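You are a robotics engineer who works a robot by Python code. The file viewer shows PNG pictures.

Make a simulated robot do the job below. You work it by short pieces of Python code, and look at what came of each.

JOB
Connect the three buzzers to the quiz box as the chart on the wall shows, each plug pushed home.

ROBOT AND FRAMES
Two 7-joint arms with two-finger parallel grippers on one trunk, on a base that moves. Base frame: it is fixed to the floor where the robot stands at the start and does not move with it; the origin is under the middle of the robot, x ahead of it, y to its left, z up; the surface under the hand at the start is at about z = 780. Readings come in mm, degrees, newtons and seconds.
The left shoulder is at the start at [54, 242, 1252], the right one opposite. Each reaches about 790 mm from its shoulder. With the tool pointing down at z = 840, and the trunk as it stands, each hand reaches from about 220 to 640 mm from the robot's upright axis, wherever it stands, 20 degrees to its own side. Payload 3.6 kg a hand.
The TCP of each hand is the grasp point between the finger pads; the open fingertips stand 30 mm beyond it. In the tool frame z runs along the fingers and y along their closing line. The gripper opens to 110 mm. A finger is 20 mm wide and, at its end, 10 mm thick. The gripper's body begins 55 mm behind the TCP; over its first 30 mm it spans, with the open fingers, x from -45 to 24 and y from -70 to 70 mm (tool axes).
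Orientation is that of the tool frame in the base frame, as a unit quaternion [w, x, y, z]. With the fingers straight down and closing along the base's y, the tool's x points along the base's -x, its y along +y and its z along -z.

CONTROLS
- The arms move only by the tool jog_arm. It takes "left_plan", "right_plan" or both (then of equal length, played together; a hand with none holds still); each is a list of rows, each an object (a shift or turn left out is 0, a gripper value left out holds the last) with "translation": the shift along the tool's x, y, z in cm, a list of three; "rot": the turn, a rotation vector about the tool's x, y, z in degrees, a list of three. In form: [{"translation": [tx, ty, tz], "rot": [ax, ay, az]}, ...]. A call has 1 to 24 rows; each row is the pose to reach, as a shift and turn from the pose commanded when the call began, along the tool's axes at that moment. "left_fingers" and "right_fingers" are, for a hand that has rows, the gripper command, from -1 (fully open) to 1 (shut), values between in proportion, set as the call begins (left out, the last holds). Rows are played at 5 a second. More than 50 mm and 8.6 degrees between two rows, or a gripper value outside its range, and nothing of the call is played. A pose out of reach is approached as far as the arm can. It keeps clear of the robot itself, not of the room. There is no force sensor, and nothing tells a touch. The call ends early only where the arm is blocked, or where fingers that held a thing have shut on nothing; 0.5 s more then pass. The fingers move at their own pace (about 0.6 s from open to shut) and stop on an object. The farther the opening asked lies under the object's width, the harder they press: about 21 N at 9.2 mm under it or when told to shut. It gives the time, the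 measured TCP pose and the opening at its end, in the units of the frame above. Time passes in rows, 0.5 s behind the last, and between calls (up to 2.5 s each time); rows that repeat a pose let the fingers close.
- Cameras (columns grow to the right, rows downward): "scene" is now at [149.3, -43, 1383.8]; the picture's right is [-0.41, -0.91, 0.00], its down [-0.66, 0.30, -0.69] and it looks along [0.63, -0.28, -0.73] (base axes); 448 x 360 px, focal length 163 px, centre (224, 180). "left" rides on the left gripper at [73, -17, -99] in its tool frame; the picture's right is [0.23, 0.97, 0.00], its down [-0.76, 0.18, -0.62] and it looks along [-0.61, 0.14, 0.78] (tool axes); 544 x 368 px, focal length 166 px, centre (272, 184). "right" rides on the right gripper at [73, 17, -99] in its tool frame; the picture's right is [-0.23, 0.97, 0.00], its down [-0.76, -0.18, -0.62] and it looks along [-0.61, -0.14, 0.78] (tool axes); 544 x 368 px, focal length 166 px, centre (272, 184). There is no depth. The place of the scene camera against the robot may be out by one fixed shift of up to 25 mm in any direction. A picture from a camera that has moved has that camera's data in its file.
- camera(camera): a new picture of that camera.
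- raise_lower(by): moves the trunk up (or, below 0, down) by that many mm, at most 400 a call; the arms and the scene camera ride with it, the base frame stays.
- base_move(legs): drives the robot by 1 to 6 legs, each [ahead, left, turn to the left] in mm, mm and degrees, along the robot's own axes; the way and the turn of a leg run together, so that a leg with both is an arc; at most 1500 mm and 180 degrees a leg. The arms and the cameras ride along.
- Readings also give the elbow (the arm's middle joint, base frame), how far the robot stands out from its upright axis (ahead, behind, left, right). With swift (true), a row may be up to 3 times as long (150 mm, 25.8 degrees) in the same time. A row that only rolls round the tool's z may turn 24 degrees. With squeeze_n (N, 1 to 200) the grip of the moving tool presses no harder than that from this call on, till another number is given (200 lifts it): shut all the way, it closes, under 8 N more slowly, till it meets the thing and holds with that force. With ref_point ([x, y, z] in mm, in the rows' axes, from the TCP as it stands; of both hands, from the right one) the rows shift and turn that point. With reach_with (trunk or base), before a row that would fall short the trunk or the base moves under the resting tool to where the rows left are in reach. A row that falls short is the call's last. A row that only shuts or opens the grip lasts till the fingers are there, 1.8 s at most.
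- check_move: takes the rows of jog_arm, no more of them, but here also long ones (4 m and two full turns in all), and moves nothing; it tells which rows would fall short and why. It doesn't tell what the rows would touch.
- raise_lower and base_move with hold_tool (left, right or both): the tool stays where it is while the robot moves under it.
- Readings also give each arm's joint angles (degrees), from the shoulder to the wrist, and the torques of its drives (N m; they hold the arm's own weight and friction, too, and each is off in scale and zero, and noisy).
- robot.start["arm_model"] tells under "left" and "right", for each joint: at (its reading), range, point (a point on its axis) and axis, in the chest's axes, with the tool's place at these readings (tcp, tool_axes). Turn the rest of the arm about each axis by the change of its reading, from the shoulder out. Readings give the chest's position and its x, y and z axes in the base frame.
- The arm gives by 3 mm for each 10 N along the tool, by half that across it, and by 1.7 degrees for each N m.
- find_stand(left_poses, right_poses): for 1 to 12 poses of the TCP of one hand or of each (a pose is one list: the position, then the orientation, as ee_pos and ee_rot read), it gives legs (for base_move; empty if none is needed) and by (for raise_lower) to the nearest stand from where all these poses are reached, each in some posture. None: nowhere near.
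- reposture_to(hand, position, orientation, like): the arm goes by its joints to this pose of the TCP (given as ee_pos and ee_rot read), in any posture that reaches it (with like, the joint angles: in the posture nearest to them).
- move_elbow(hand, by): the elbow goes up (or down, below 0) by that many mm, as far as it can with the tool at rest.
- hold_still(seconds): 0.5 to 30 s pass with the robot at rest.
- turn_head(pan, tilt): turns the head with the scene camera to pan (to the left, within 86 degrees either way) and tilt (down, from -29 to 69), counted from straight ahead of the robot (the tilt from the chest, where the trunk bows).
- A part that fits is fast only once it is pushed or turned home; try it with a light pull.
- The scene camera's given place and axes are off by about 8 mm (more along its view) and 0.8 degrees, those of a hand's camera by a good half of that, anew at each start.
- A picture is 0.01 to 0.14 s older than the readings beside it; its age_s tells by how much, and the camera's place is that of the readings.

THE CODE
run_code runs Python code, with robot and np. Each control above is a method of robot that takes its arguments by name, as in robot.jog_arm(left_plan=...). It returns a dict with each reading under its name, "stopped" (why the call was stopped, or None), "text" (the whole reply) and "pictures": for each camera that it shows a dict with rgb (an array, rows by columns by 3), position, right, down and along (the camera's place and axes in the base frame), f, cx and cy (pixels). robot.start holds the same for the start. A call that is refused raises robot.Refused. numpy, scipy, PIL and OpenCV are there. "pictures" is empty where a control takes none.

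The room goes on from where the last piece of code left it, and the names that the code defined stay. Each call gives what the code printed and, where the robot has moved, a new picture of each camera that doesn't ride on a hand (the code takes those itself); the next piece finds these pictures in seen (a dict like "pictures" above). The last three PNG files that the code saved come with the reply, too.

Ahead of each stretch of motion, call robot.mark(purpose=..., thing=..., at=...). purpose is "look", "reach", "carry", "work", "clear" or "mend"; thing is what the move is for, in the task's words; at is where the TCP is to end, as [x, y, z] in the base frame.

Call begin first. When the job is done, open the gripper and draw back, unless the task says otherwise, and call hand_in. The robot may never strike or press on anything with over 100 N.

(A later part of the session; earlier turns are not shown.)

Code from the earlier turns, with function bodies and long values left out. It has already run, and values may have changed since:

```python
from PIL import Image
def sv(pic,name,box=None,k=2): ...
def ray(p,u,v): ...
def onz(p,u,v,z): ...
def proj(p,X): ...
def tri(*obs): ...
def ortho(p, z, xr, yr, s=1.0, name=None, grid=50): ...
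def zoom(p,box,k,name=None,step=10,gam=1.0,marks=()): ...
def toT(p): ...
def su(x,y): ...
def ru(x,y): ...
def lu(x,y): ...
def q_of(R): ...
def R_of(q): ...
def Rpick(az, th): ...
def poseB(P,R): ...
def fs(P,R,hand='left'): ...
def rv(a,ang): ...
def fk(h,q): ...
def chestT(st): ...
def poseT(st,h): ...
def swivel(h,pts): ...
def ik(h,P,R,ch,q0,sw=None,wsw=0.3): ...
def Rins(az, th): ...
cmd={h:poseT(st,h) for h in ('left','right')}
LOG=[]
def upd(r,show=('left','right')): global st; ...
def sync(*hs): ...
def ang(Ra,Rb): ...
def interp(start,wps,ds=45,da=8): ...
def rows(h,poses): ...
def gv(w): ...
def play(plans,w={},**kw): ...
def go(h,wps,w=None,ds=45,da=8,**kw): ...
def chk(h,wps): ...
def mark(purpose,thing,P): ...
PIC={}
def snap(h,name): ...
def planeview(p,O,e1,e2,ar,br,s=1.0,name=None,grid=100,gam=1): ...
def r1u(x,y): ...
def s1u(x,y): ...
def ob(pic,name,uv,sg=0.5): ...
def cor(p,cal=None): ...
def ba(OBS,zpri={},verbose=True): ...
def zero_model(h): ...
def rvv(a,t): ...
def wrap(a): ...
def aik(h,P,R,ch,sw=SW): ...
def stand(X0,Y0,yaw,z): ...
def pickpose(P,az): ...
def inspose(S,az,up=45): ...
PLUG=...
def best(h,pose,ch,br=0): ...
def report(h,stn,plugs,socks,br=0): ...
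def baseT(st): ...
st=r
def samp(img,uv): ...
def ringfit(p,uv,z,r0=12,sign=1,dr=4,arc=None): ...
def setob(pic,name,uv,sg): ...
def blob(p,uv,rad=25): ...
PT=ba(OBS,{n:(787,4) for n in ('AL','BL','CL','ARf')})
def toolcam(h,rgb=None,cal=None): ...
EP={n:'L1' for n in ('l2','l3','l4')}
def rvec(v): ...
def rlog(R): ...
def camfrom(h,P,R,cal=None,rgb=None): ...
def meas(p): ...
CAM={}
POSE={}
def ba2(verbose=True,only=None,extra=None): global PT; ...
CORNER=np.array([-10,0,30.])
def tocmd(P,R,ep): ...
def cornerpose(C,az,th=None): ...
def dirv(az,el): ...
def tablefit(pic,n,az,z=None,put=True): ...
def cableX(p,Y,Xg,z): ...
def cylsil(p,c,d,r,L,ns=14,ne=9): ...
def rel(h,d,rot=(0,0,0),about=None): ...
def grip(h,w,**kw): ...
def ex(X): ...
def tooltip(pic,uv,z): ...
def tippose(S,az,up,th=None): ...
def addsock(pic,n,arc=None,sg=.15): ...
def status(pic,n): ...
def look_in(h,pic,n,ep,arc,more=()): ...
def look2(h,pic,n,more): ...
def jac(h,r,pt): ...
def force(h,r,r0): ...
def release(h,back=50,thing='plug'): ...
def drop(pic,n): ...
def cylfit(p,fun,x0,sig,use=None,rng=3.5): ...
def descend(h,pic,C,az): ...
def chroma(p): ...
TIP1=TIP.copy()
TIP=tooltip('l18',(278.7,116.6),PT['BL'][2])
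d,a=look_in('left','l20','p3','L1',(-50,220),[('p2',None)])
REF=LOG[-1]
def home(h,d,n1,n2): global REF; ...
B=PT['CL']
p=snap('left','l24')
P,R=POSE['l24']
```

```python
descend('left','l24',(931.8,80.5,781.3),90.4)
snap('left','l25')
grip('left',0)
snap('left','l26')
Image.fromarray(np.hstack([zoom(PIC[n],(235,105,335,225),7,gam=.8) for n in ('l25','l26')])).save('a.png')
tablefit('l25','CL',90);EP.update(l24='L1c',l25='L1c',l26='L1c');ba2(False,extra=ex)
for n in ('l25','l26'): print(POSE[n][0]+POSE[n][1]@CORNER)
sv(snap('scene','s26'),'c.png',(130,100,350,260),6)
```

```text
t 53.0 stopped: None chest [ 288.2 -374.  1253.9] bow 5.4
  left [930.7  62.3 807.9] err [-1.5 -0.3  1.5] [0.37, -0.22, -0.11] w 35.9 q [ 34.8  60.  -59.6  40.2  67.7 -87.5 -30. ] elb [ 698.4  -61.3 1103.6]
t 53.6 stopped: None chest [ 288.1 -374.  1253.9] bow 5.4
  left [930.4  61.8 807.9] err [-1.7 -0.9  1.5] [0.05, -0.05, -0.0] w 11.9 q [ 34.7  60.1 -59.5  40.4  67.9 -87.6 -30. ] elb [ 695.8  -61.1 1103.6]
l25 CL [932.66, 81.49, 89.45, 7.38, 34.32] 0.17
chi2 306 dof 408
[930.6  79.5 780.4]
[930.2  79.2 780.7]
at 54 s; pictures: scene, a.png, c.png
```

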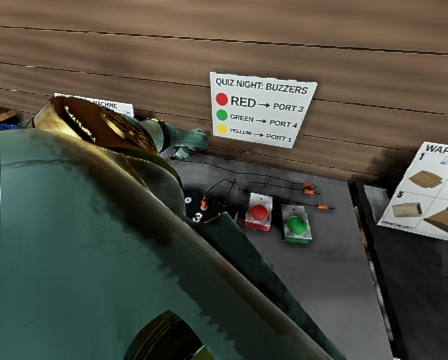

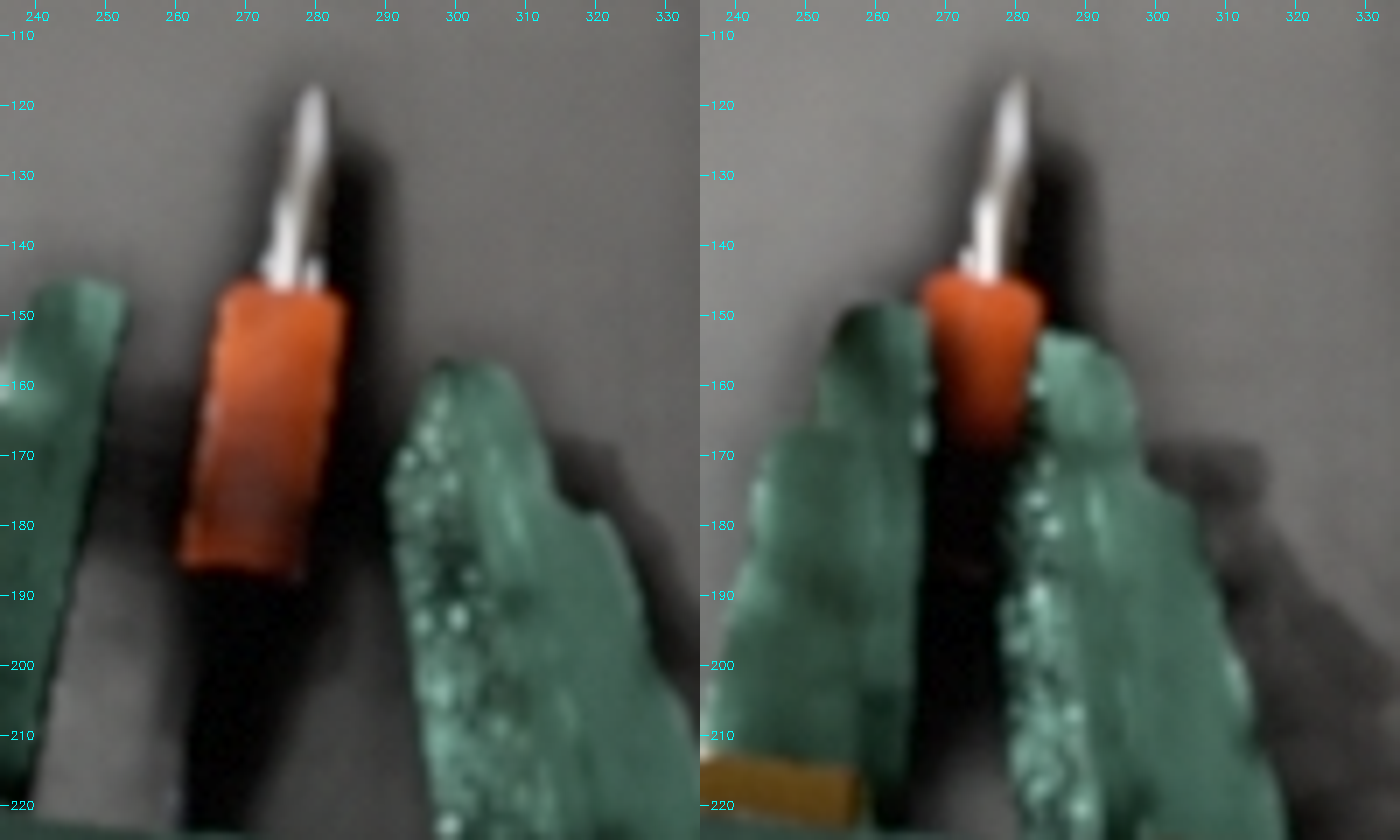

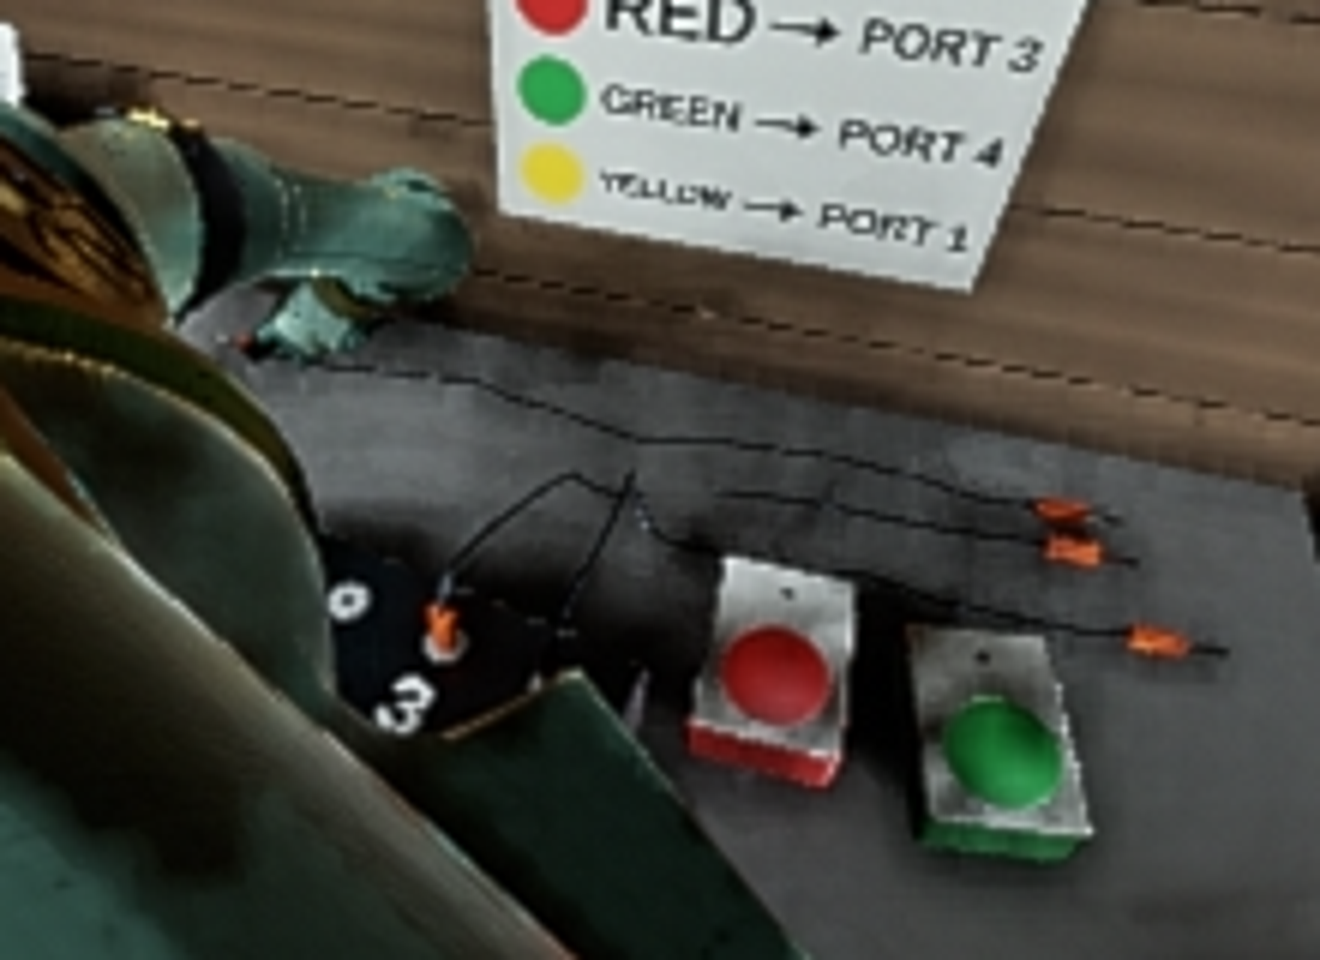

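```python
TIP=tooltip('l26',(280.0,115.6),PT['CL'][2]);print(TIP)
DIRP=POSE['l26'][1].T@dirv(90.3,0);DIRP[1]=0;print(np.round(DIRP,4).tolist())
assert np.linalg.norm(TIP-TIP1)<3.5
mark('carry','plug to port 1',tippose(PT['p1'],-78,3)[0])
P,R=cmd['left']
go('left',[(P+[-5,-12,38],R,22),((865,-25,925),Rpick(92,12)),tocmd(*tippose(PT['p1']+[55,0,0],-80,28),'L1'),(*tocmd(*tippose(PT['p1'],-78,9),'L1'),20)],ds=36)
p=snap('left','l27');EP['l27']='L1'
addsock('l27','p1',(-60,230));ba2(False,extra=ex);d,a=status('l27','p1')
P,R=POSE['l27'];zoom(p,(230,85,320,195),10,'a.png',gam=.7,marks=proj(CAM['l27'],[P+R@TIP,PT['p1'],P+R@(TIP-31*DIRP)]));sv(p,'b.png')
sv(snap('scene','s27'),'c.png',(130,100,350,260),6)
```

```text
[29.8 -0.1 62.9]
[0.6704, 0.0, 0.742]
t 57.5 stopped: None chest [ 287.8 -372.8 1253.5] bow 5.4
  left [679.1 -39.5 930. ] err [-1.9  0.2 -0. ] [-0.18, -0.38, -0.09] w 11.8 q [  86.   136.  -126.6  110.7  153.6  -50.   -94.3] elb [ 442.4  111.9 1266.1]
l27 p1 [281.96, 107.64] pred [280.  107.4] r 12.81 0.1
chi2 322 dof 422
tip-socket [-0.7, 0.09, 8.43] lean deg [0.24, 0.07]
at 57 s; pictures: scene, a.png, b.png, c.png
```

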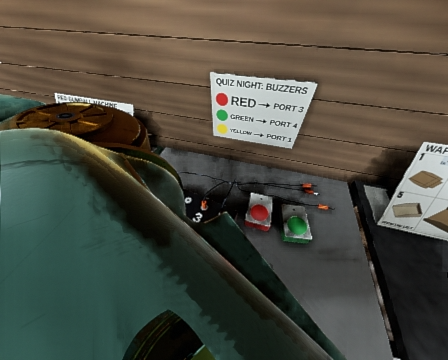

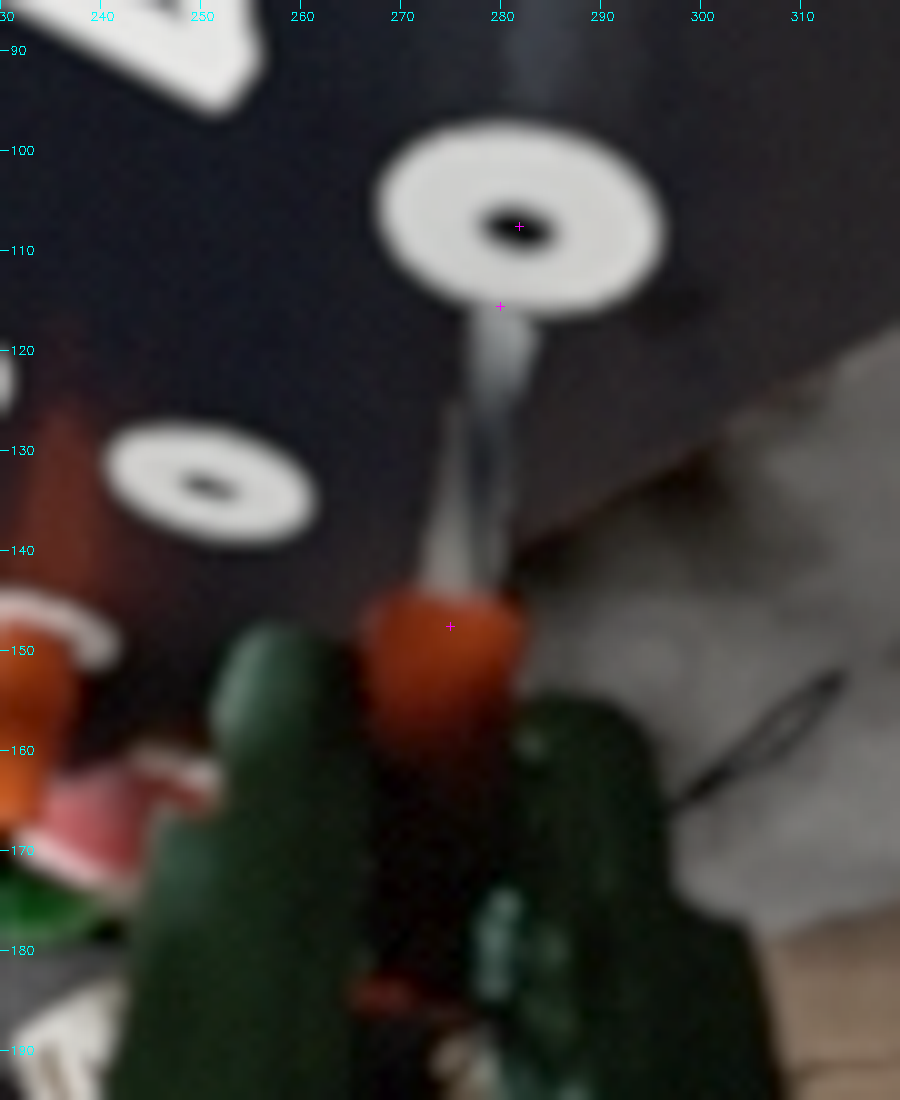

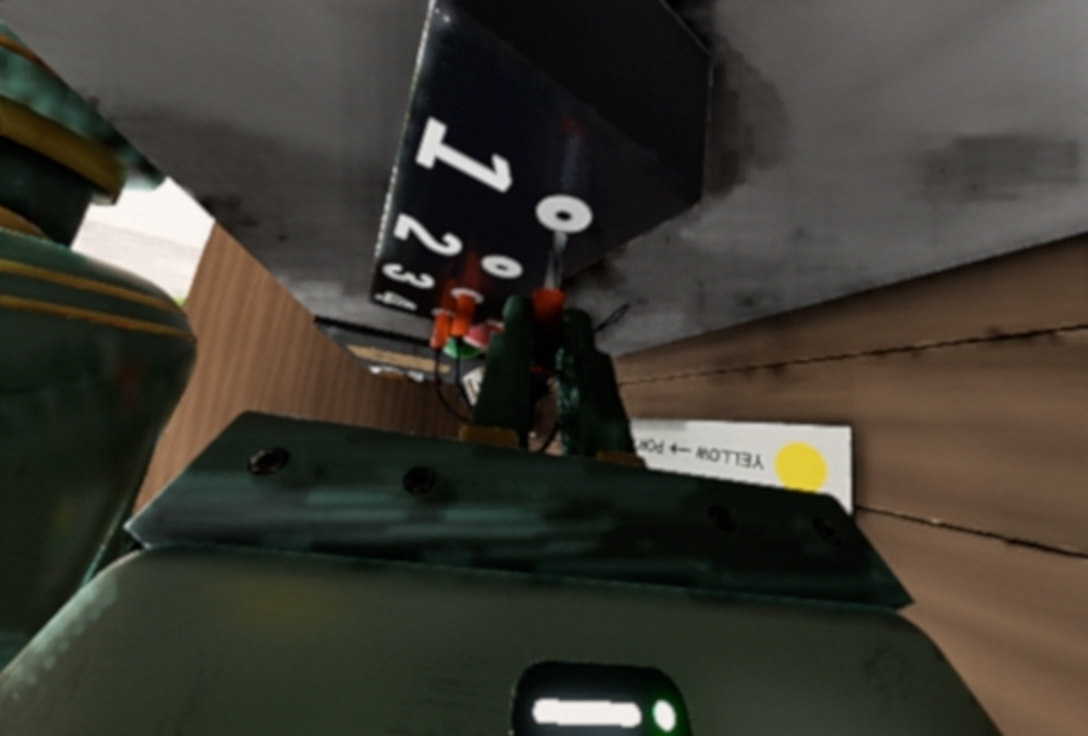

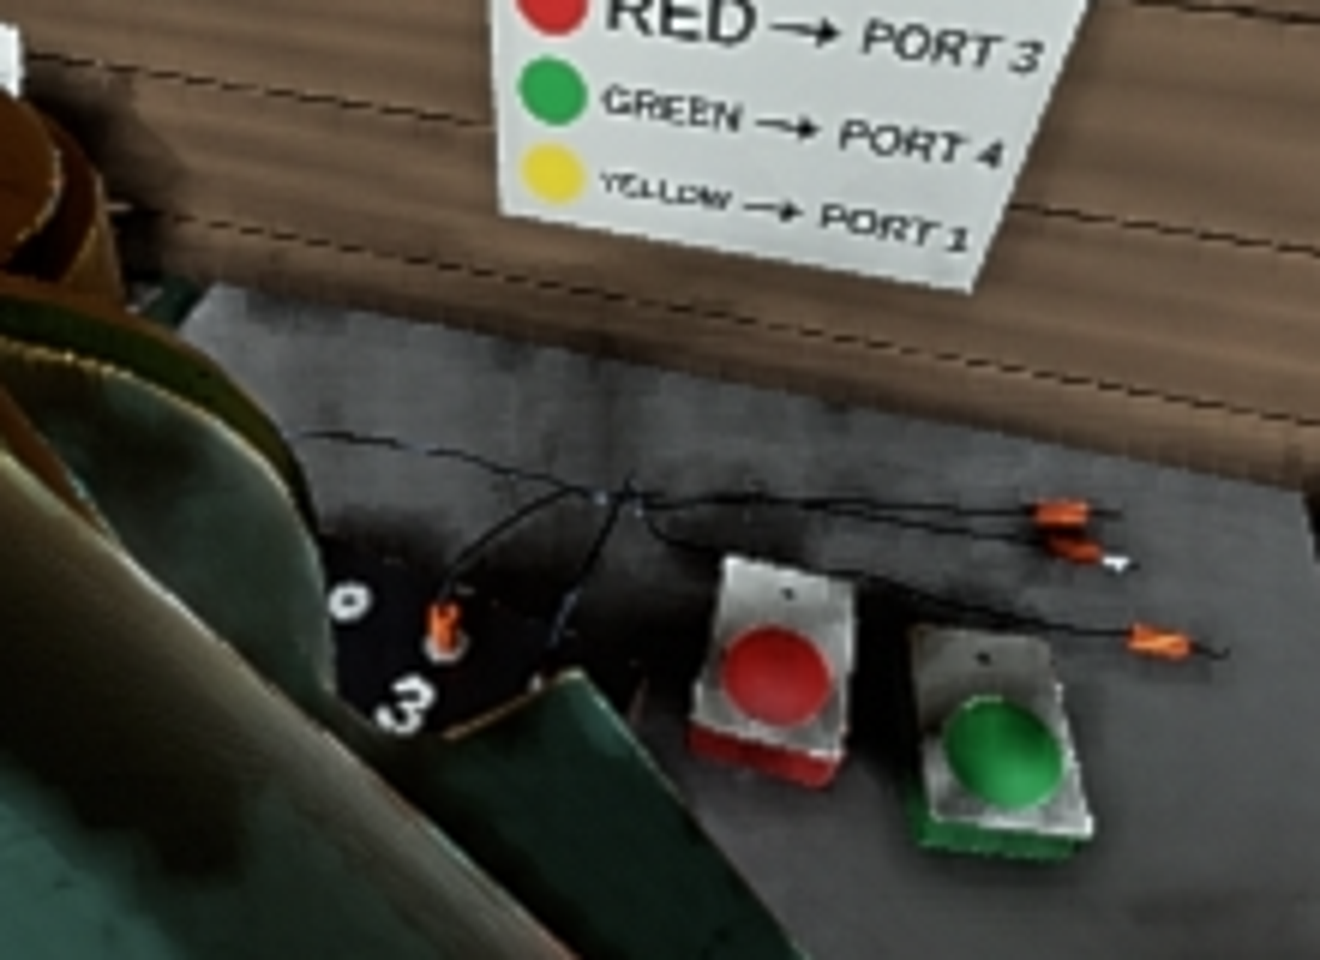

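```python
addsock('l27','p2');ba2(False,extra=ex);d,a=status('l27','p1')
mark('work','plug into port 1',tippose(PT['p1'],-78,-31)[0])
go('left',[rel('left',np.array([0,0,2])-d),rel('left',np.array([0,0,-8])-d)],ds=3.5)
d,a=look_in('left','l28','p1','L1',(-40,230),[])
```

```text
l27 p2 [251.15, 133.65] pred [249.7 133.6] r 13.48 0.26
chi2 324 dof 424
tip-socket [-0.86, 0.29, 8.59] lean deg [0.24, 0.07]
t 58.7 stopped: None chest [ 287.6 -373.  1253.5] bow 5.4
  left [680.1 -40.  914.4] err [-1.7 -0.1  1. ] [-0.32, -0.18, -0.17] w 11.8 q [  88.9  134.7 -130.   108.4  153.2  -49.5  -95.6] elb [ 449.8  112.7 1256. ]
l28 p1 [278.73, 122.49] pred [278.3 122.9] r 12.77 0.11
chi2 336 dof 438
tip-socket [0.52, -1.0, -7.53] lean deg [0.09, -0.19]
[7.01, 10.87, 0.77, -0.4, -0.34, 0.08, -0.17]
[-3.32, 2.12, 2.78, 1.54, 0.54, 0.09, -0.17]
[-2.95, 2.36, 3.23, 0.17, 0.43, 0.28, -0.19]
at 59 s; pictures: scene, a.png, b.png
```

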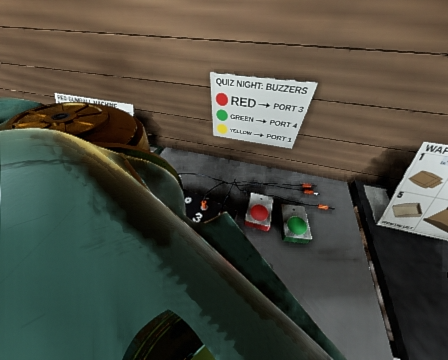

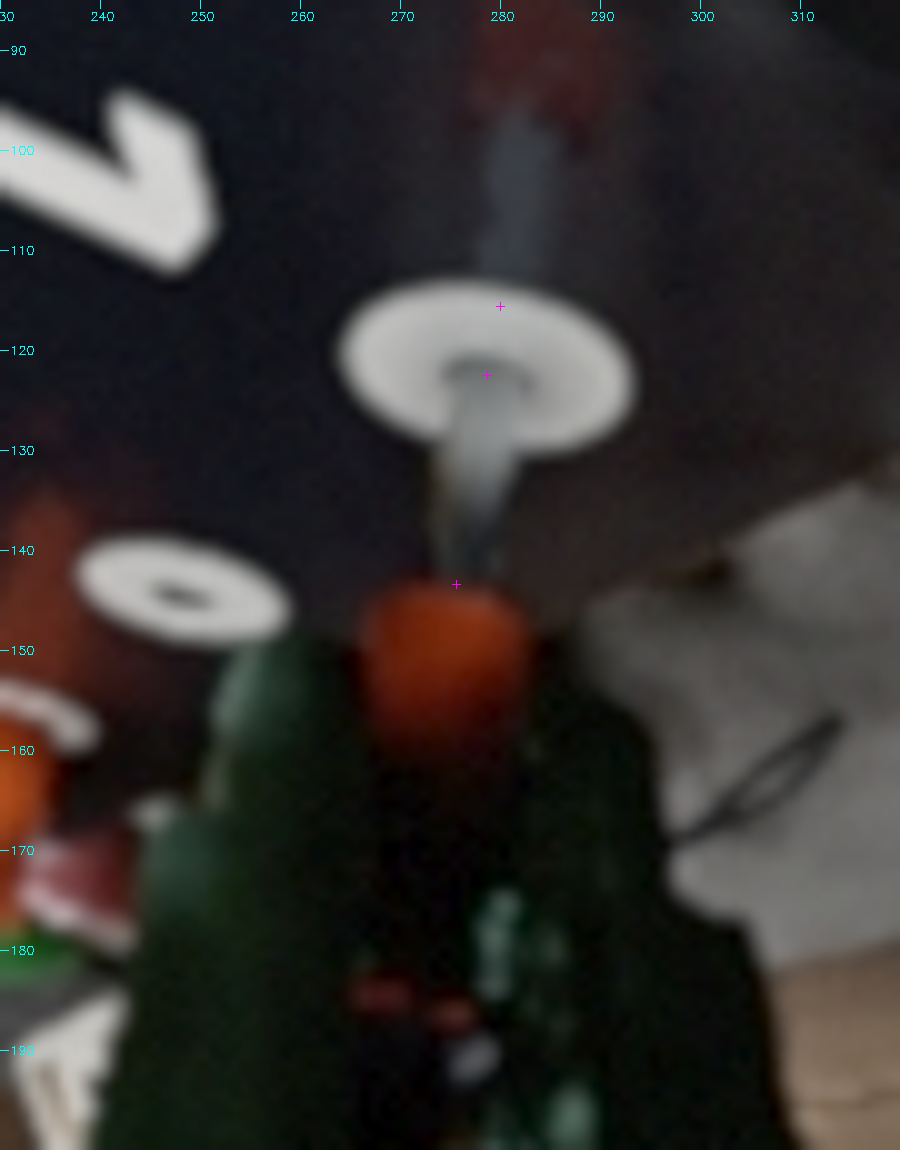

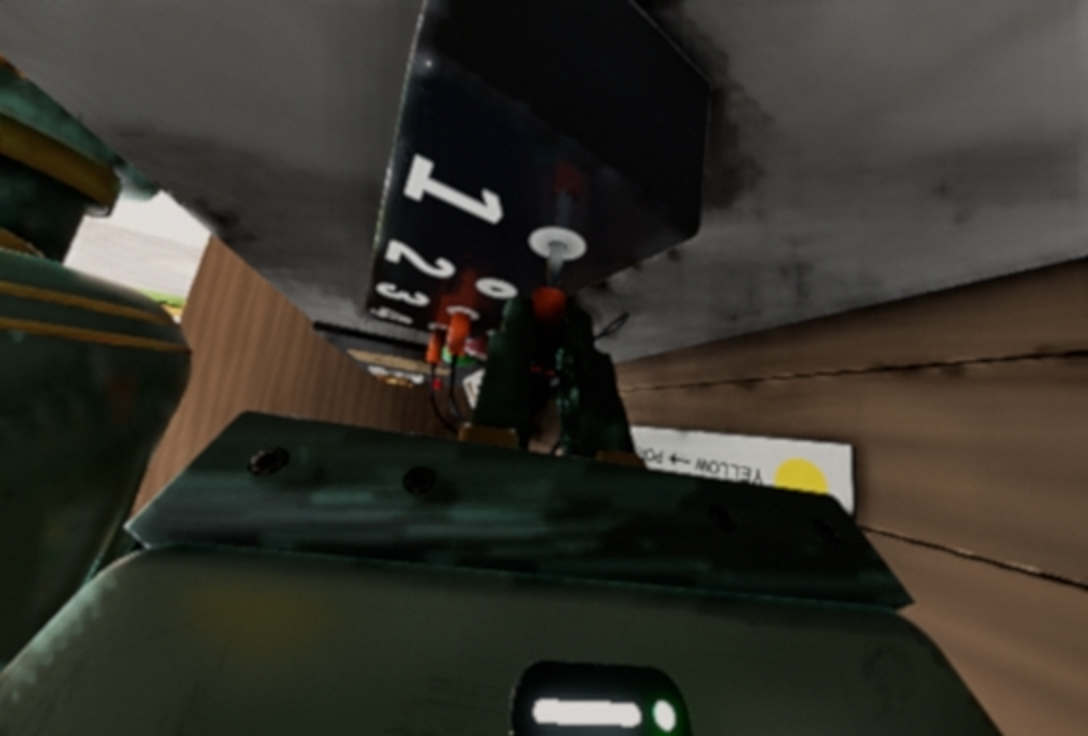

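```python
home('left',d,'l29','l30')
```

```text
t 60.4 stopped: None chest [ 286.1 -374.  1254.1] bow 5.3
  left [679.4 -39.9 888.7] err [-2.5  0.   5.6] [-0.7, -0.42, -0.3] w 11.8 q [  94.3  133.3 -135.6  104.5  152.8  -49.2  -98. ] elb [ 455.4  116.  1237.9]
force [  1.5  -3.4 -18.3]
t 61.1 stopped: None chest [ 288.8 -372.7 1253.8] bow 5.4
  left [679.6 -40.3 889. ] err [-2.2 -0.4 -2.4] [-0.34, -0.09, -0.38] w 11.8 q [  93.3  133.3 -135.   105.4  152.1  -48.4  -97.3] elb [ 452.8  114.1 1237.3]
force [ 1.3 -2.1  3.1]
at 61 s; pictures: scene, a.png
```

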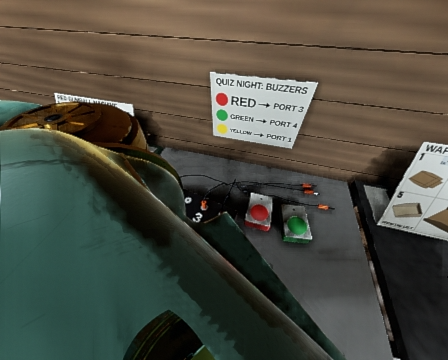

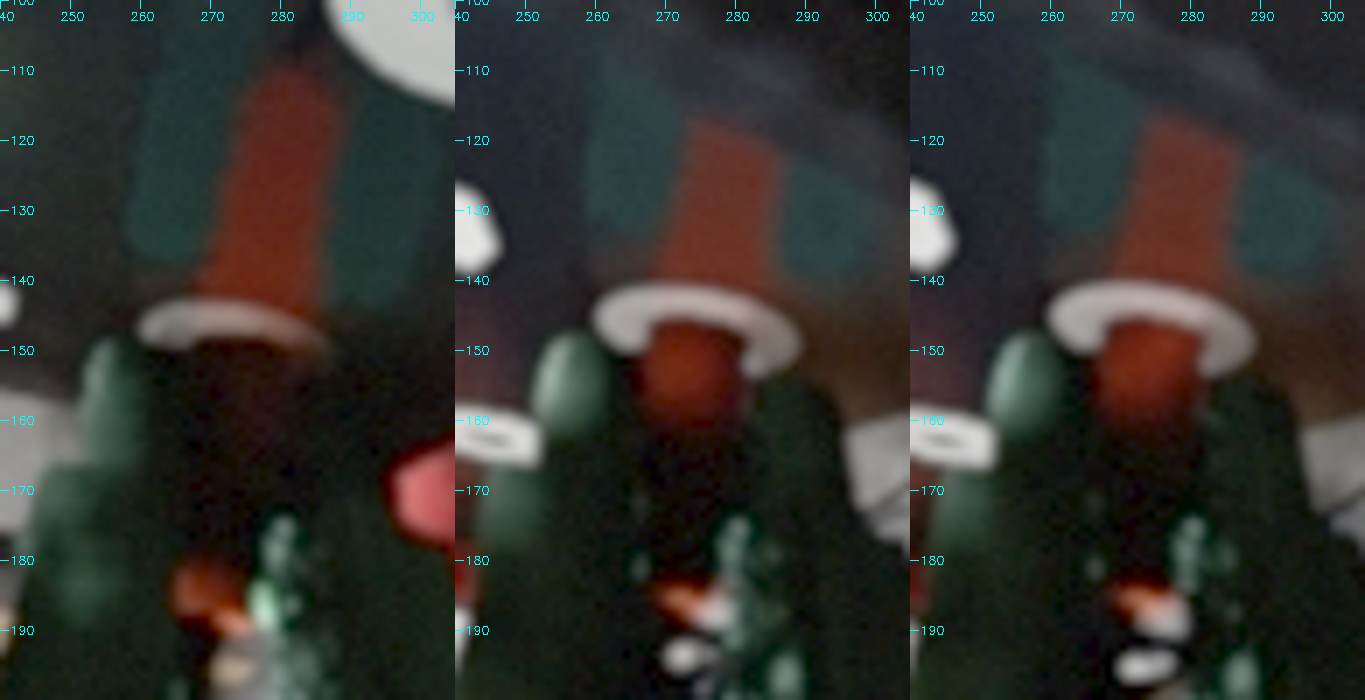

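```python
release('left',thing='plug in port 1')
p=snap('left','l31');zoom(p,(200,85,335,215),8,'a.png',gam=.6)
T=((660,10,1080),Rins(-78,60))
print(best('left',(np.array(T[0],float),T[1]),chestT(st)))
r=chk('left',[T])
if 'every row' in r['text']:
    mark('clear','left hand from the quiz box',T[0]);go('left',[T],ds=40)
sv(snap('left','l32'),'b.png')
print(baseT(st))
for yaw in (36,40,44,48):
    ch=stand(261,-354,yaw,1254)
    print(yaw,{n:best('right',pickpose(*PLUG[n]),ch) for n in ('AR','BR','CR')})
    for n in ('grn','red','yel'): print('  ',n,{az:min(best('right',tippose(PT[n],az,u),ch) for u in (-37,35)) for az in (15,30,45,60,75,90,105,120)})
```

```text
t 62.7 stopped: None chest [ 288.4 -372.7 1254.1] bow 5.4
  left [673.1  -5.5 929.6] err [-1.8  1.7  1. ] [-0.09, -0.04, 0.23] w 35.9 q [  87.8  138.  -126.7  104.8  156.7  -57.5  -95.6] elb [ 432.9  112.  1266.6]
9
left left hand would fall short: row 1 (row 1: joint 2, 5 at its end (1 is at the shoulder); short by 40.0 mm and 3.0 degrees; another posture of the arm reaches the last pose; with reach_with the robot looks for a place from which the rows are in reach)
(array([ 259.3, -354.3]), -38.9)
36 {'AR': 51, 'BR': 41, 'CR': 19}
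   grn {15: 8, 30: 12, 45: 17, 60: 24, 75: 31, 90: 39, 105: 36, 120: 28}
   red {15: 13, 30: 13, 45: 16, 60: 21, 75: 28, 90: 36, 105: 44, 120: 39}
   yel {15: -99, 30: -1, 45: 8, 60: 16, 75: 20, 90: 23, 105: 21, 120: 10}
40 {'AR': 51, 'BR': 45, 'CR': 27}
   grn {15: 7, 30: 11, 45: 16, 60: 23, 75: 31, 90: 38, 105: 35, 120: 27}
   red {15: 10, 30: 11, 45: 14, 60: 19, 75: 26, 90: 34, 105: 42, 120: 38}
   yel {15: -99, 30: 5, 45: 14, 60: 21, 75: 26, 90: 29, 105: 28, 120: 23}
44 {'AR': 55, 'BR': 49, 'CR': 33}
   grn {15: 6, 30: 10, 45: 16, 60: 23, 75: 30, 90: 38, 105: 33, 120: 26}
   red {15: 8, 30: 9, 45: 12, 60: 18, 75: 24, 90: 32, 105: 40, 120: 37}
   yel {15: 0, 30: 11, 45: 20, 60: 27, 75: 32, 90: 35, 105: 35, 120: 31}
48 {'AR': 59, 'BR': 52, 'CR': 37}
   grn {15: 6, 30: 10, 45: 16, 60: 23, 75: 30, 90: 37, 105: 32, 120: 25}
   red {15: 6, 30: 7, 45: 11, 60: 16, 75: 23, 90: 31, 105: 38, 120: 36}
   yel {15: 7, 30: 17, 45: 25, 60: 32, 75: 37, 90: 40, 105: 41, 120: 38}
at 63 s; pictures: scene, a.png, b.png
```

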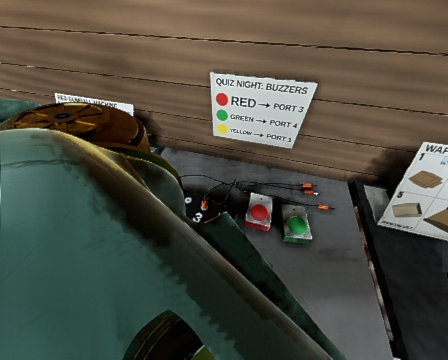

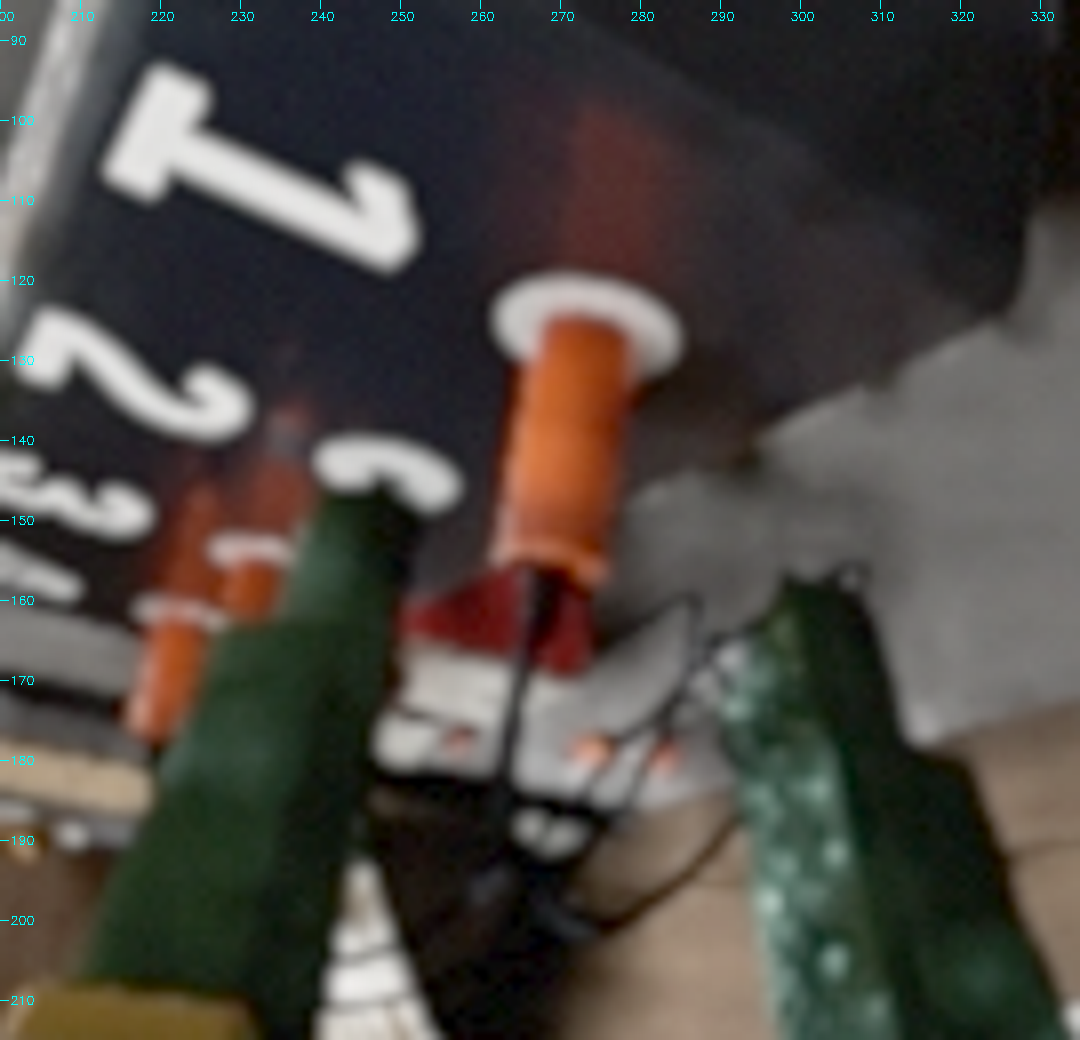

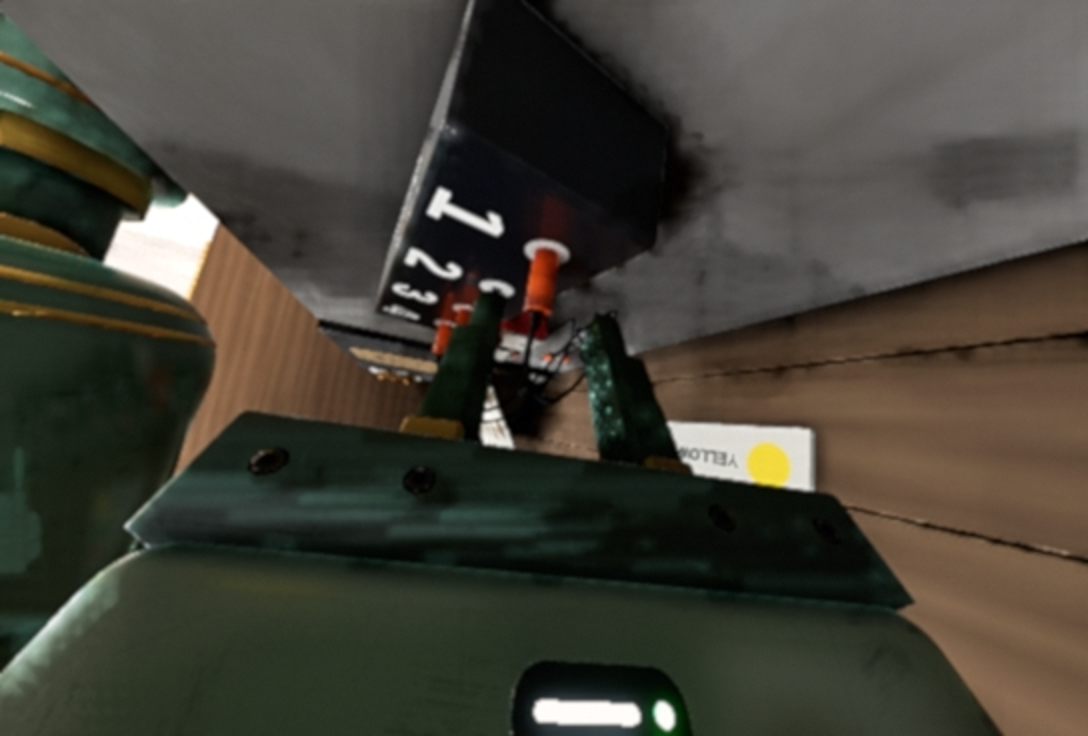

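```python
T=((735,10,1065),Rins(-88,72))
r=chk('left',[T])
assert 'every row' in r['text']
mark('clear','left hand from the quiz box',T[0]);r=go('left',[T],ds=40)
sv(snap('left','l32'),'c.png')
assert not r['stopped']
mark('reach','right plugs of the leads',(825,-212,1148))
r=robot.base_move(legs=[[0,0,83]]);st=r;sync();upd(r);print(baseT(r))
mark('look','buzzers and leads',cmd['right'][0])
r=robot.turn_head(pan=-35,tilt=50);upd(r,())
sv(snap('right','r3'),'a.png');EP['r3']='R1';sv(snap('scene','s33'),'b.png',k=3)
```

```text
left every row is in reach
t 64.0 stopped: None chest [ 288.8 -373.  1253.9] bow 5.4
  left [ 733.7   11.  1064. ] err [-1.3  1.  -1. ] [0.13, 0.11, 0.25] w 35.9 q [ 54.4 137.4 -85.6 112.2 150.2 -65.5 -72.8] elb [ 480.8   82.3 1392.9]
t 67.8 stopped: None chest [ 287.1 -327.9 1254.1] bow 5.4
  left [ -51.1  154.8 1063.7] err [0. 0. 0.] [0.0, 0.0, 0.0] w 35.9 q [ 54.5 137.4 -85.6 112.1 150.4 -65.6 -72.8] elb [-145.3  -89.4 1394.1]
  right [ 829.2 -209.8 1149.2] err [0. 0. 0.] [0.0, 0.0, 0.0] w 110.1 q [ 103.1   51.3  -85.2   92.3  139.2 -125.1   -4.2] elb [ 782.3 -491.6 1284.7]
(array([ 261.6, -349.6]), 44.8)
t 69.9 stopped: None chest [ 287.3 -328.  1254.1] bow 5.4
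at 70 s; pictures: scene, c.png, a.png, b.png
```

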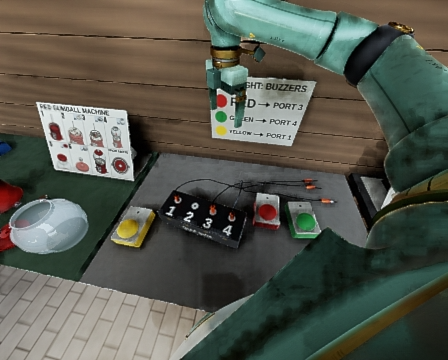

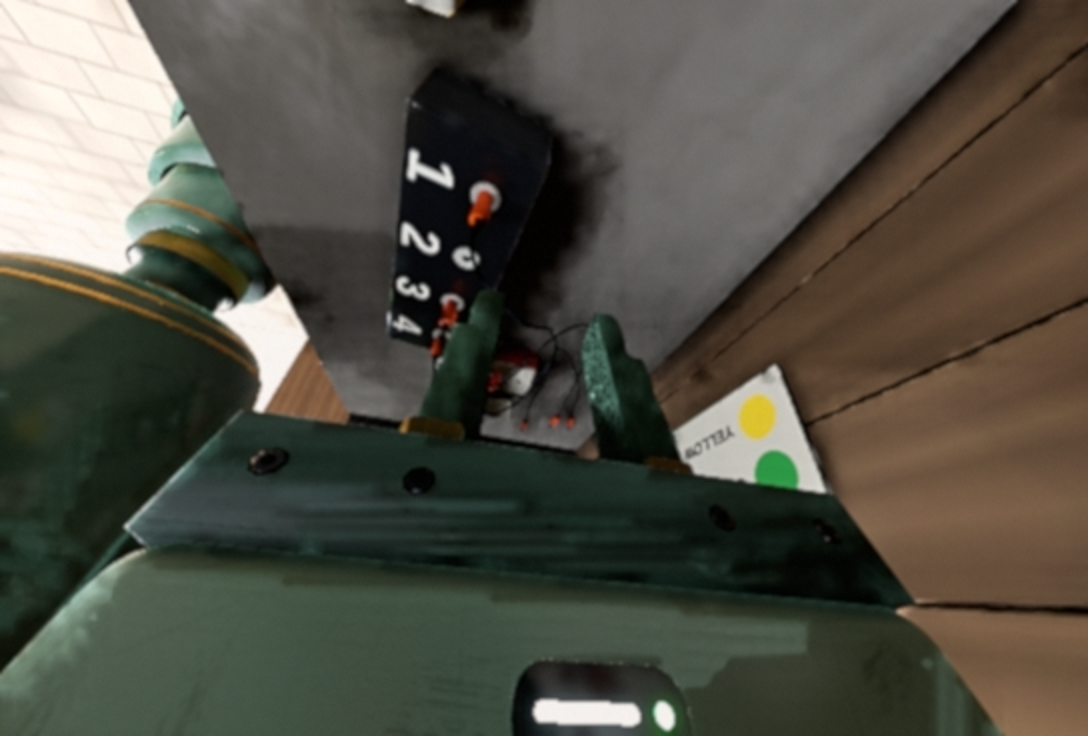

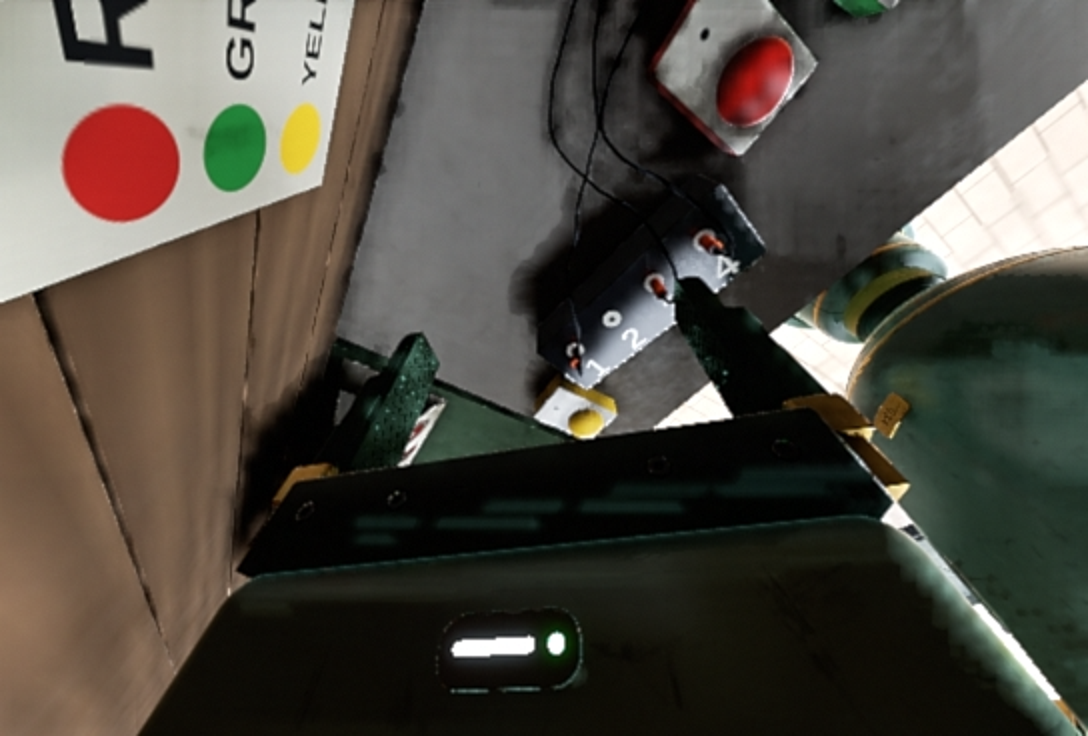

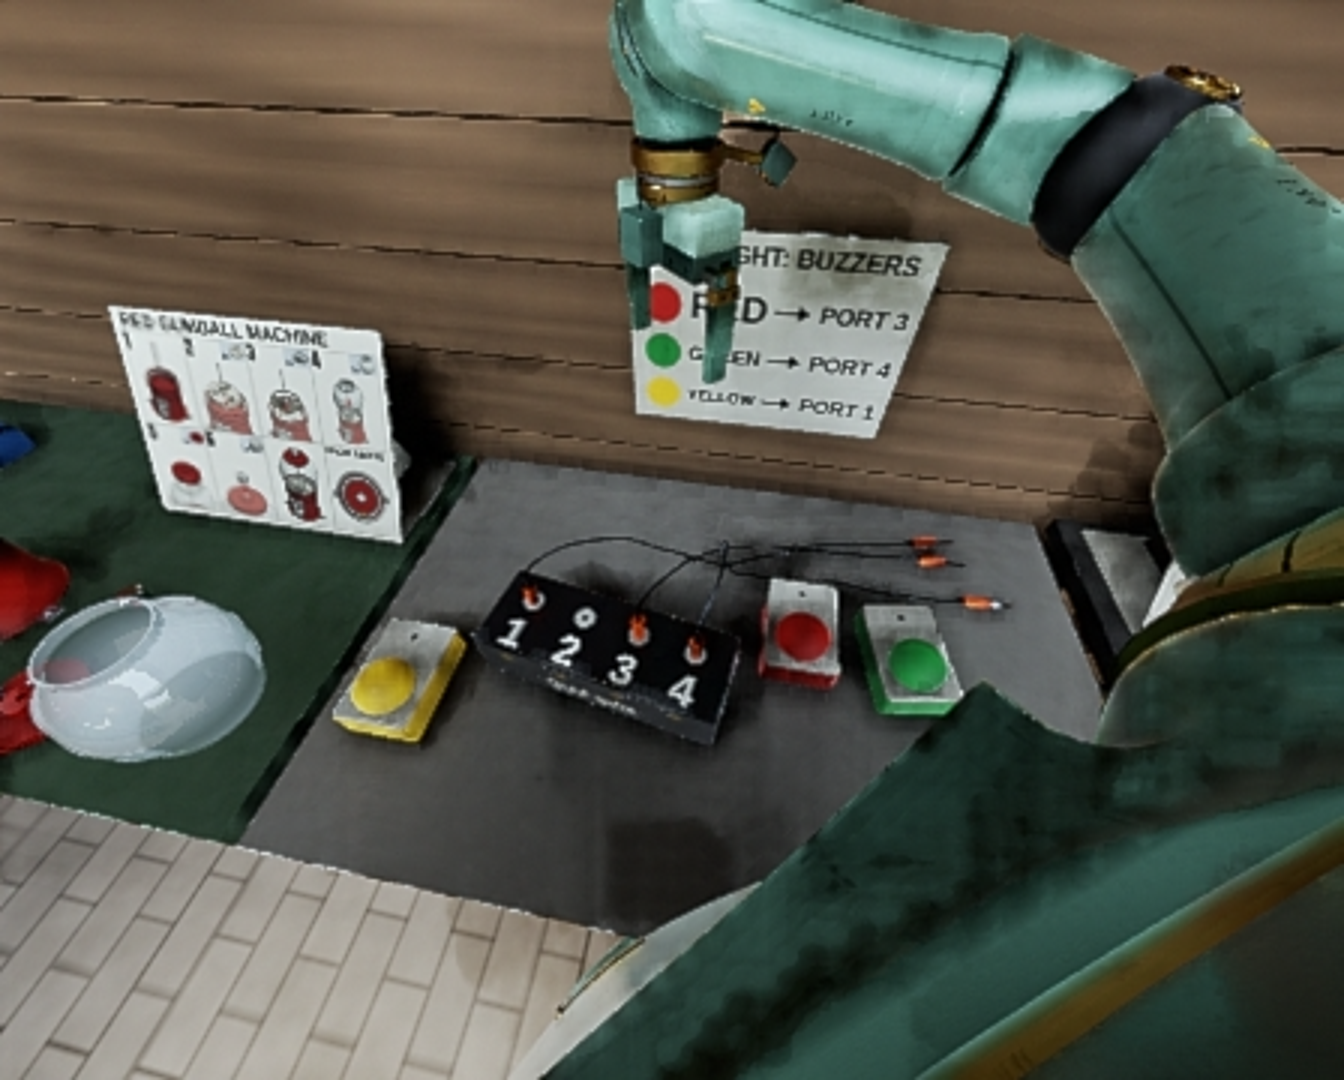

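```python
mark('reach','free plug of the port 1 lead',pickpose(*PLUG['CR'])[0])
go('right',[((865,-400,1000),Rpick(-72,24))],w=36)
sv(snap('right','r4'),'a.png');EP['r4']='R1'
go('right',[((903,-505,890),Rpick(-84,42))])
sv(snap('right','r5'),'b.png');EP['r5']='R1'
planeview(cor(PIC['r5']),(0,0,788),(1,0,0),(0,1,0),(780,980),(-700,-520),6,'c.png',grid=10,gam=.8);
```

```text
t 71.5 stopped: None chest [ 287.5 -327.9 1254.1] bow 5.4
  right [ 862.8 -399.7  998.2] err [-2.2  0.3 -1.8] [-0.02, 0.11, -0.12] w 35.8 q [  90.4   71.3  -98.7  105.7  116.2 -122.7   14.9] elb [ 763.  -597.5 1234. ]
t 72.8 stopped: None chest [ 287.3 -328.2 1254.1] bow 5.4
  right [ 901.3 -507.1  890.5] err [-1.7 -2.1  0.5] [-0.19, 0.25, -0.17] w 35.8 q [  75.3   66.9 -104.9   84.2  102.7 -115.    12.8] elb [ 760.5 -585.  1192.7]
at 73 s; pictures: scene, a.png, b.png, c.png
```

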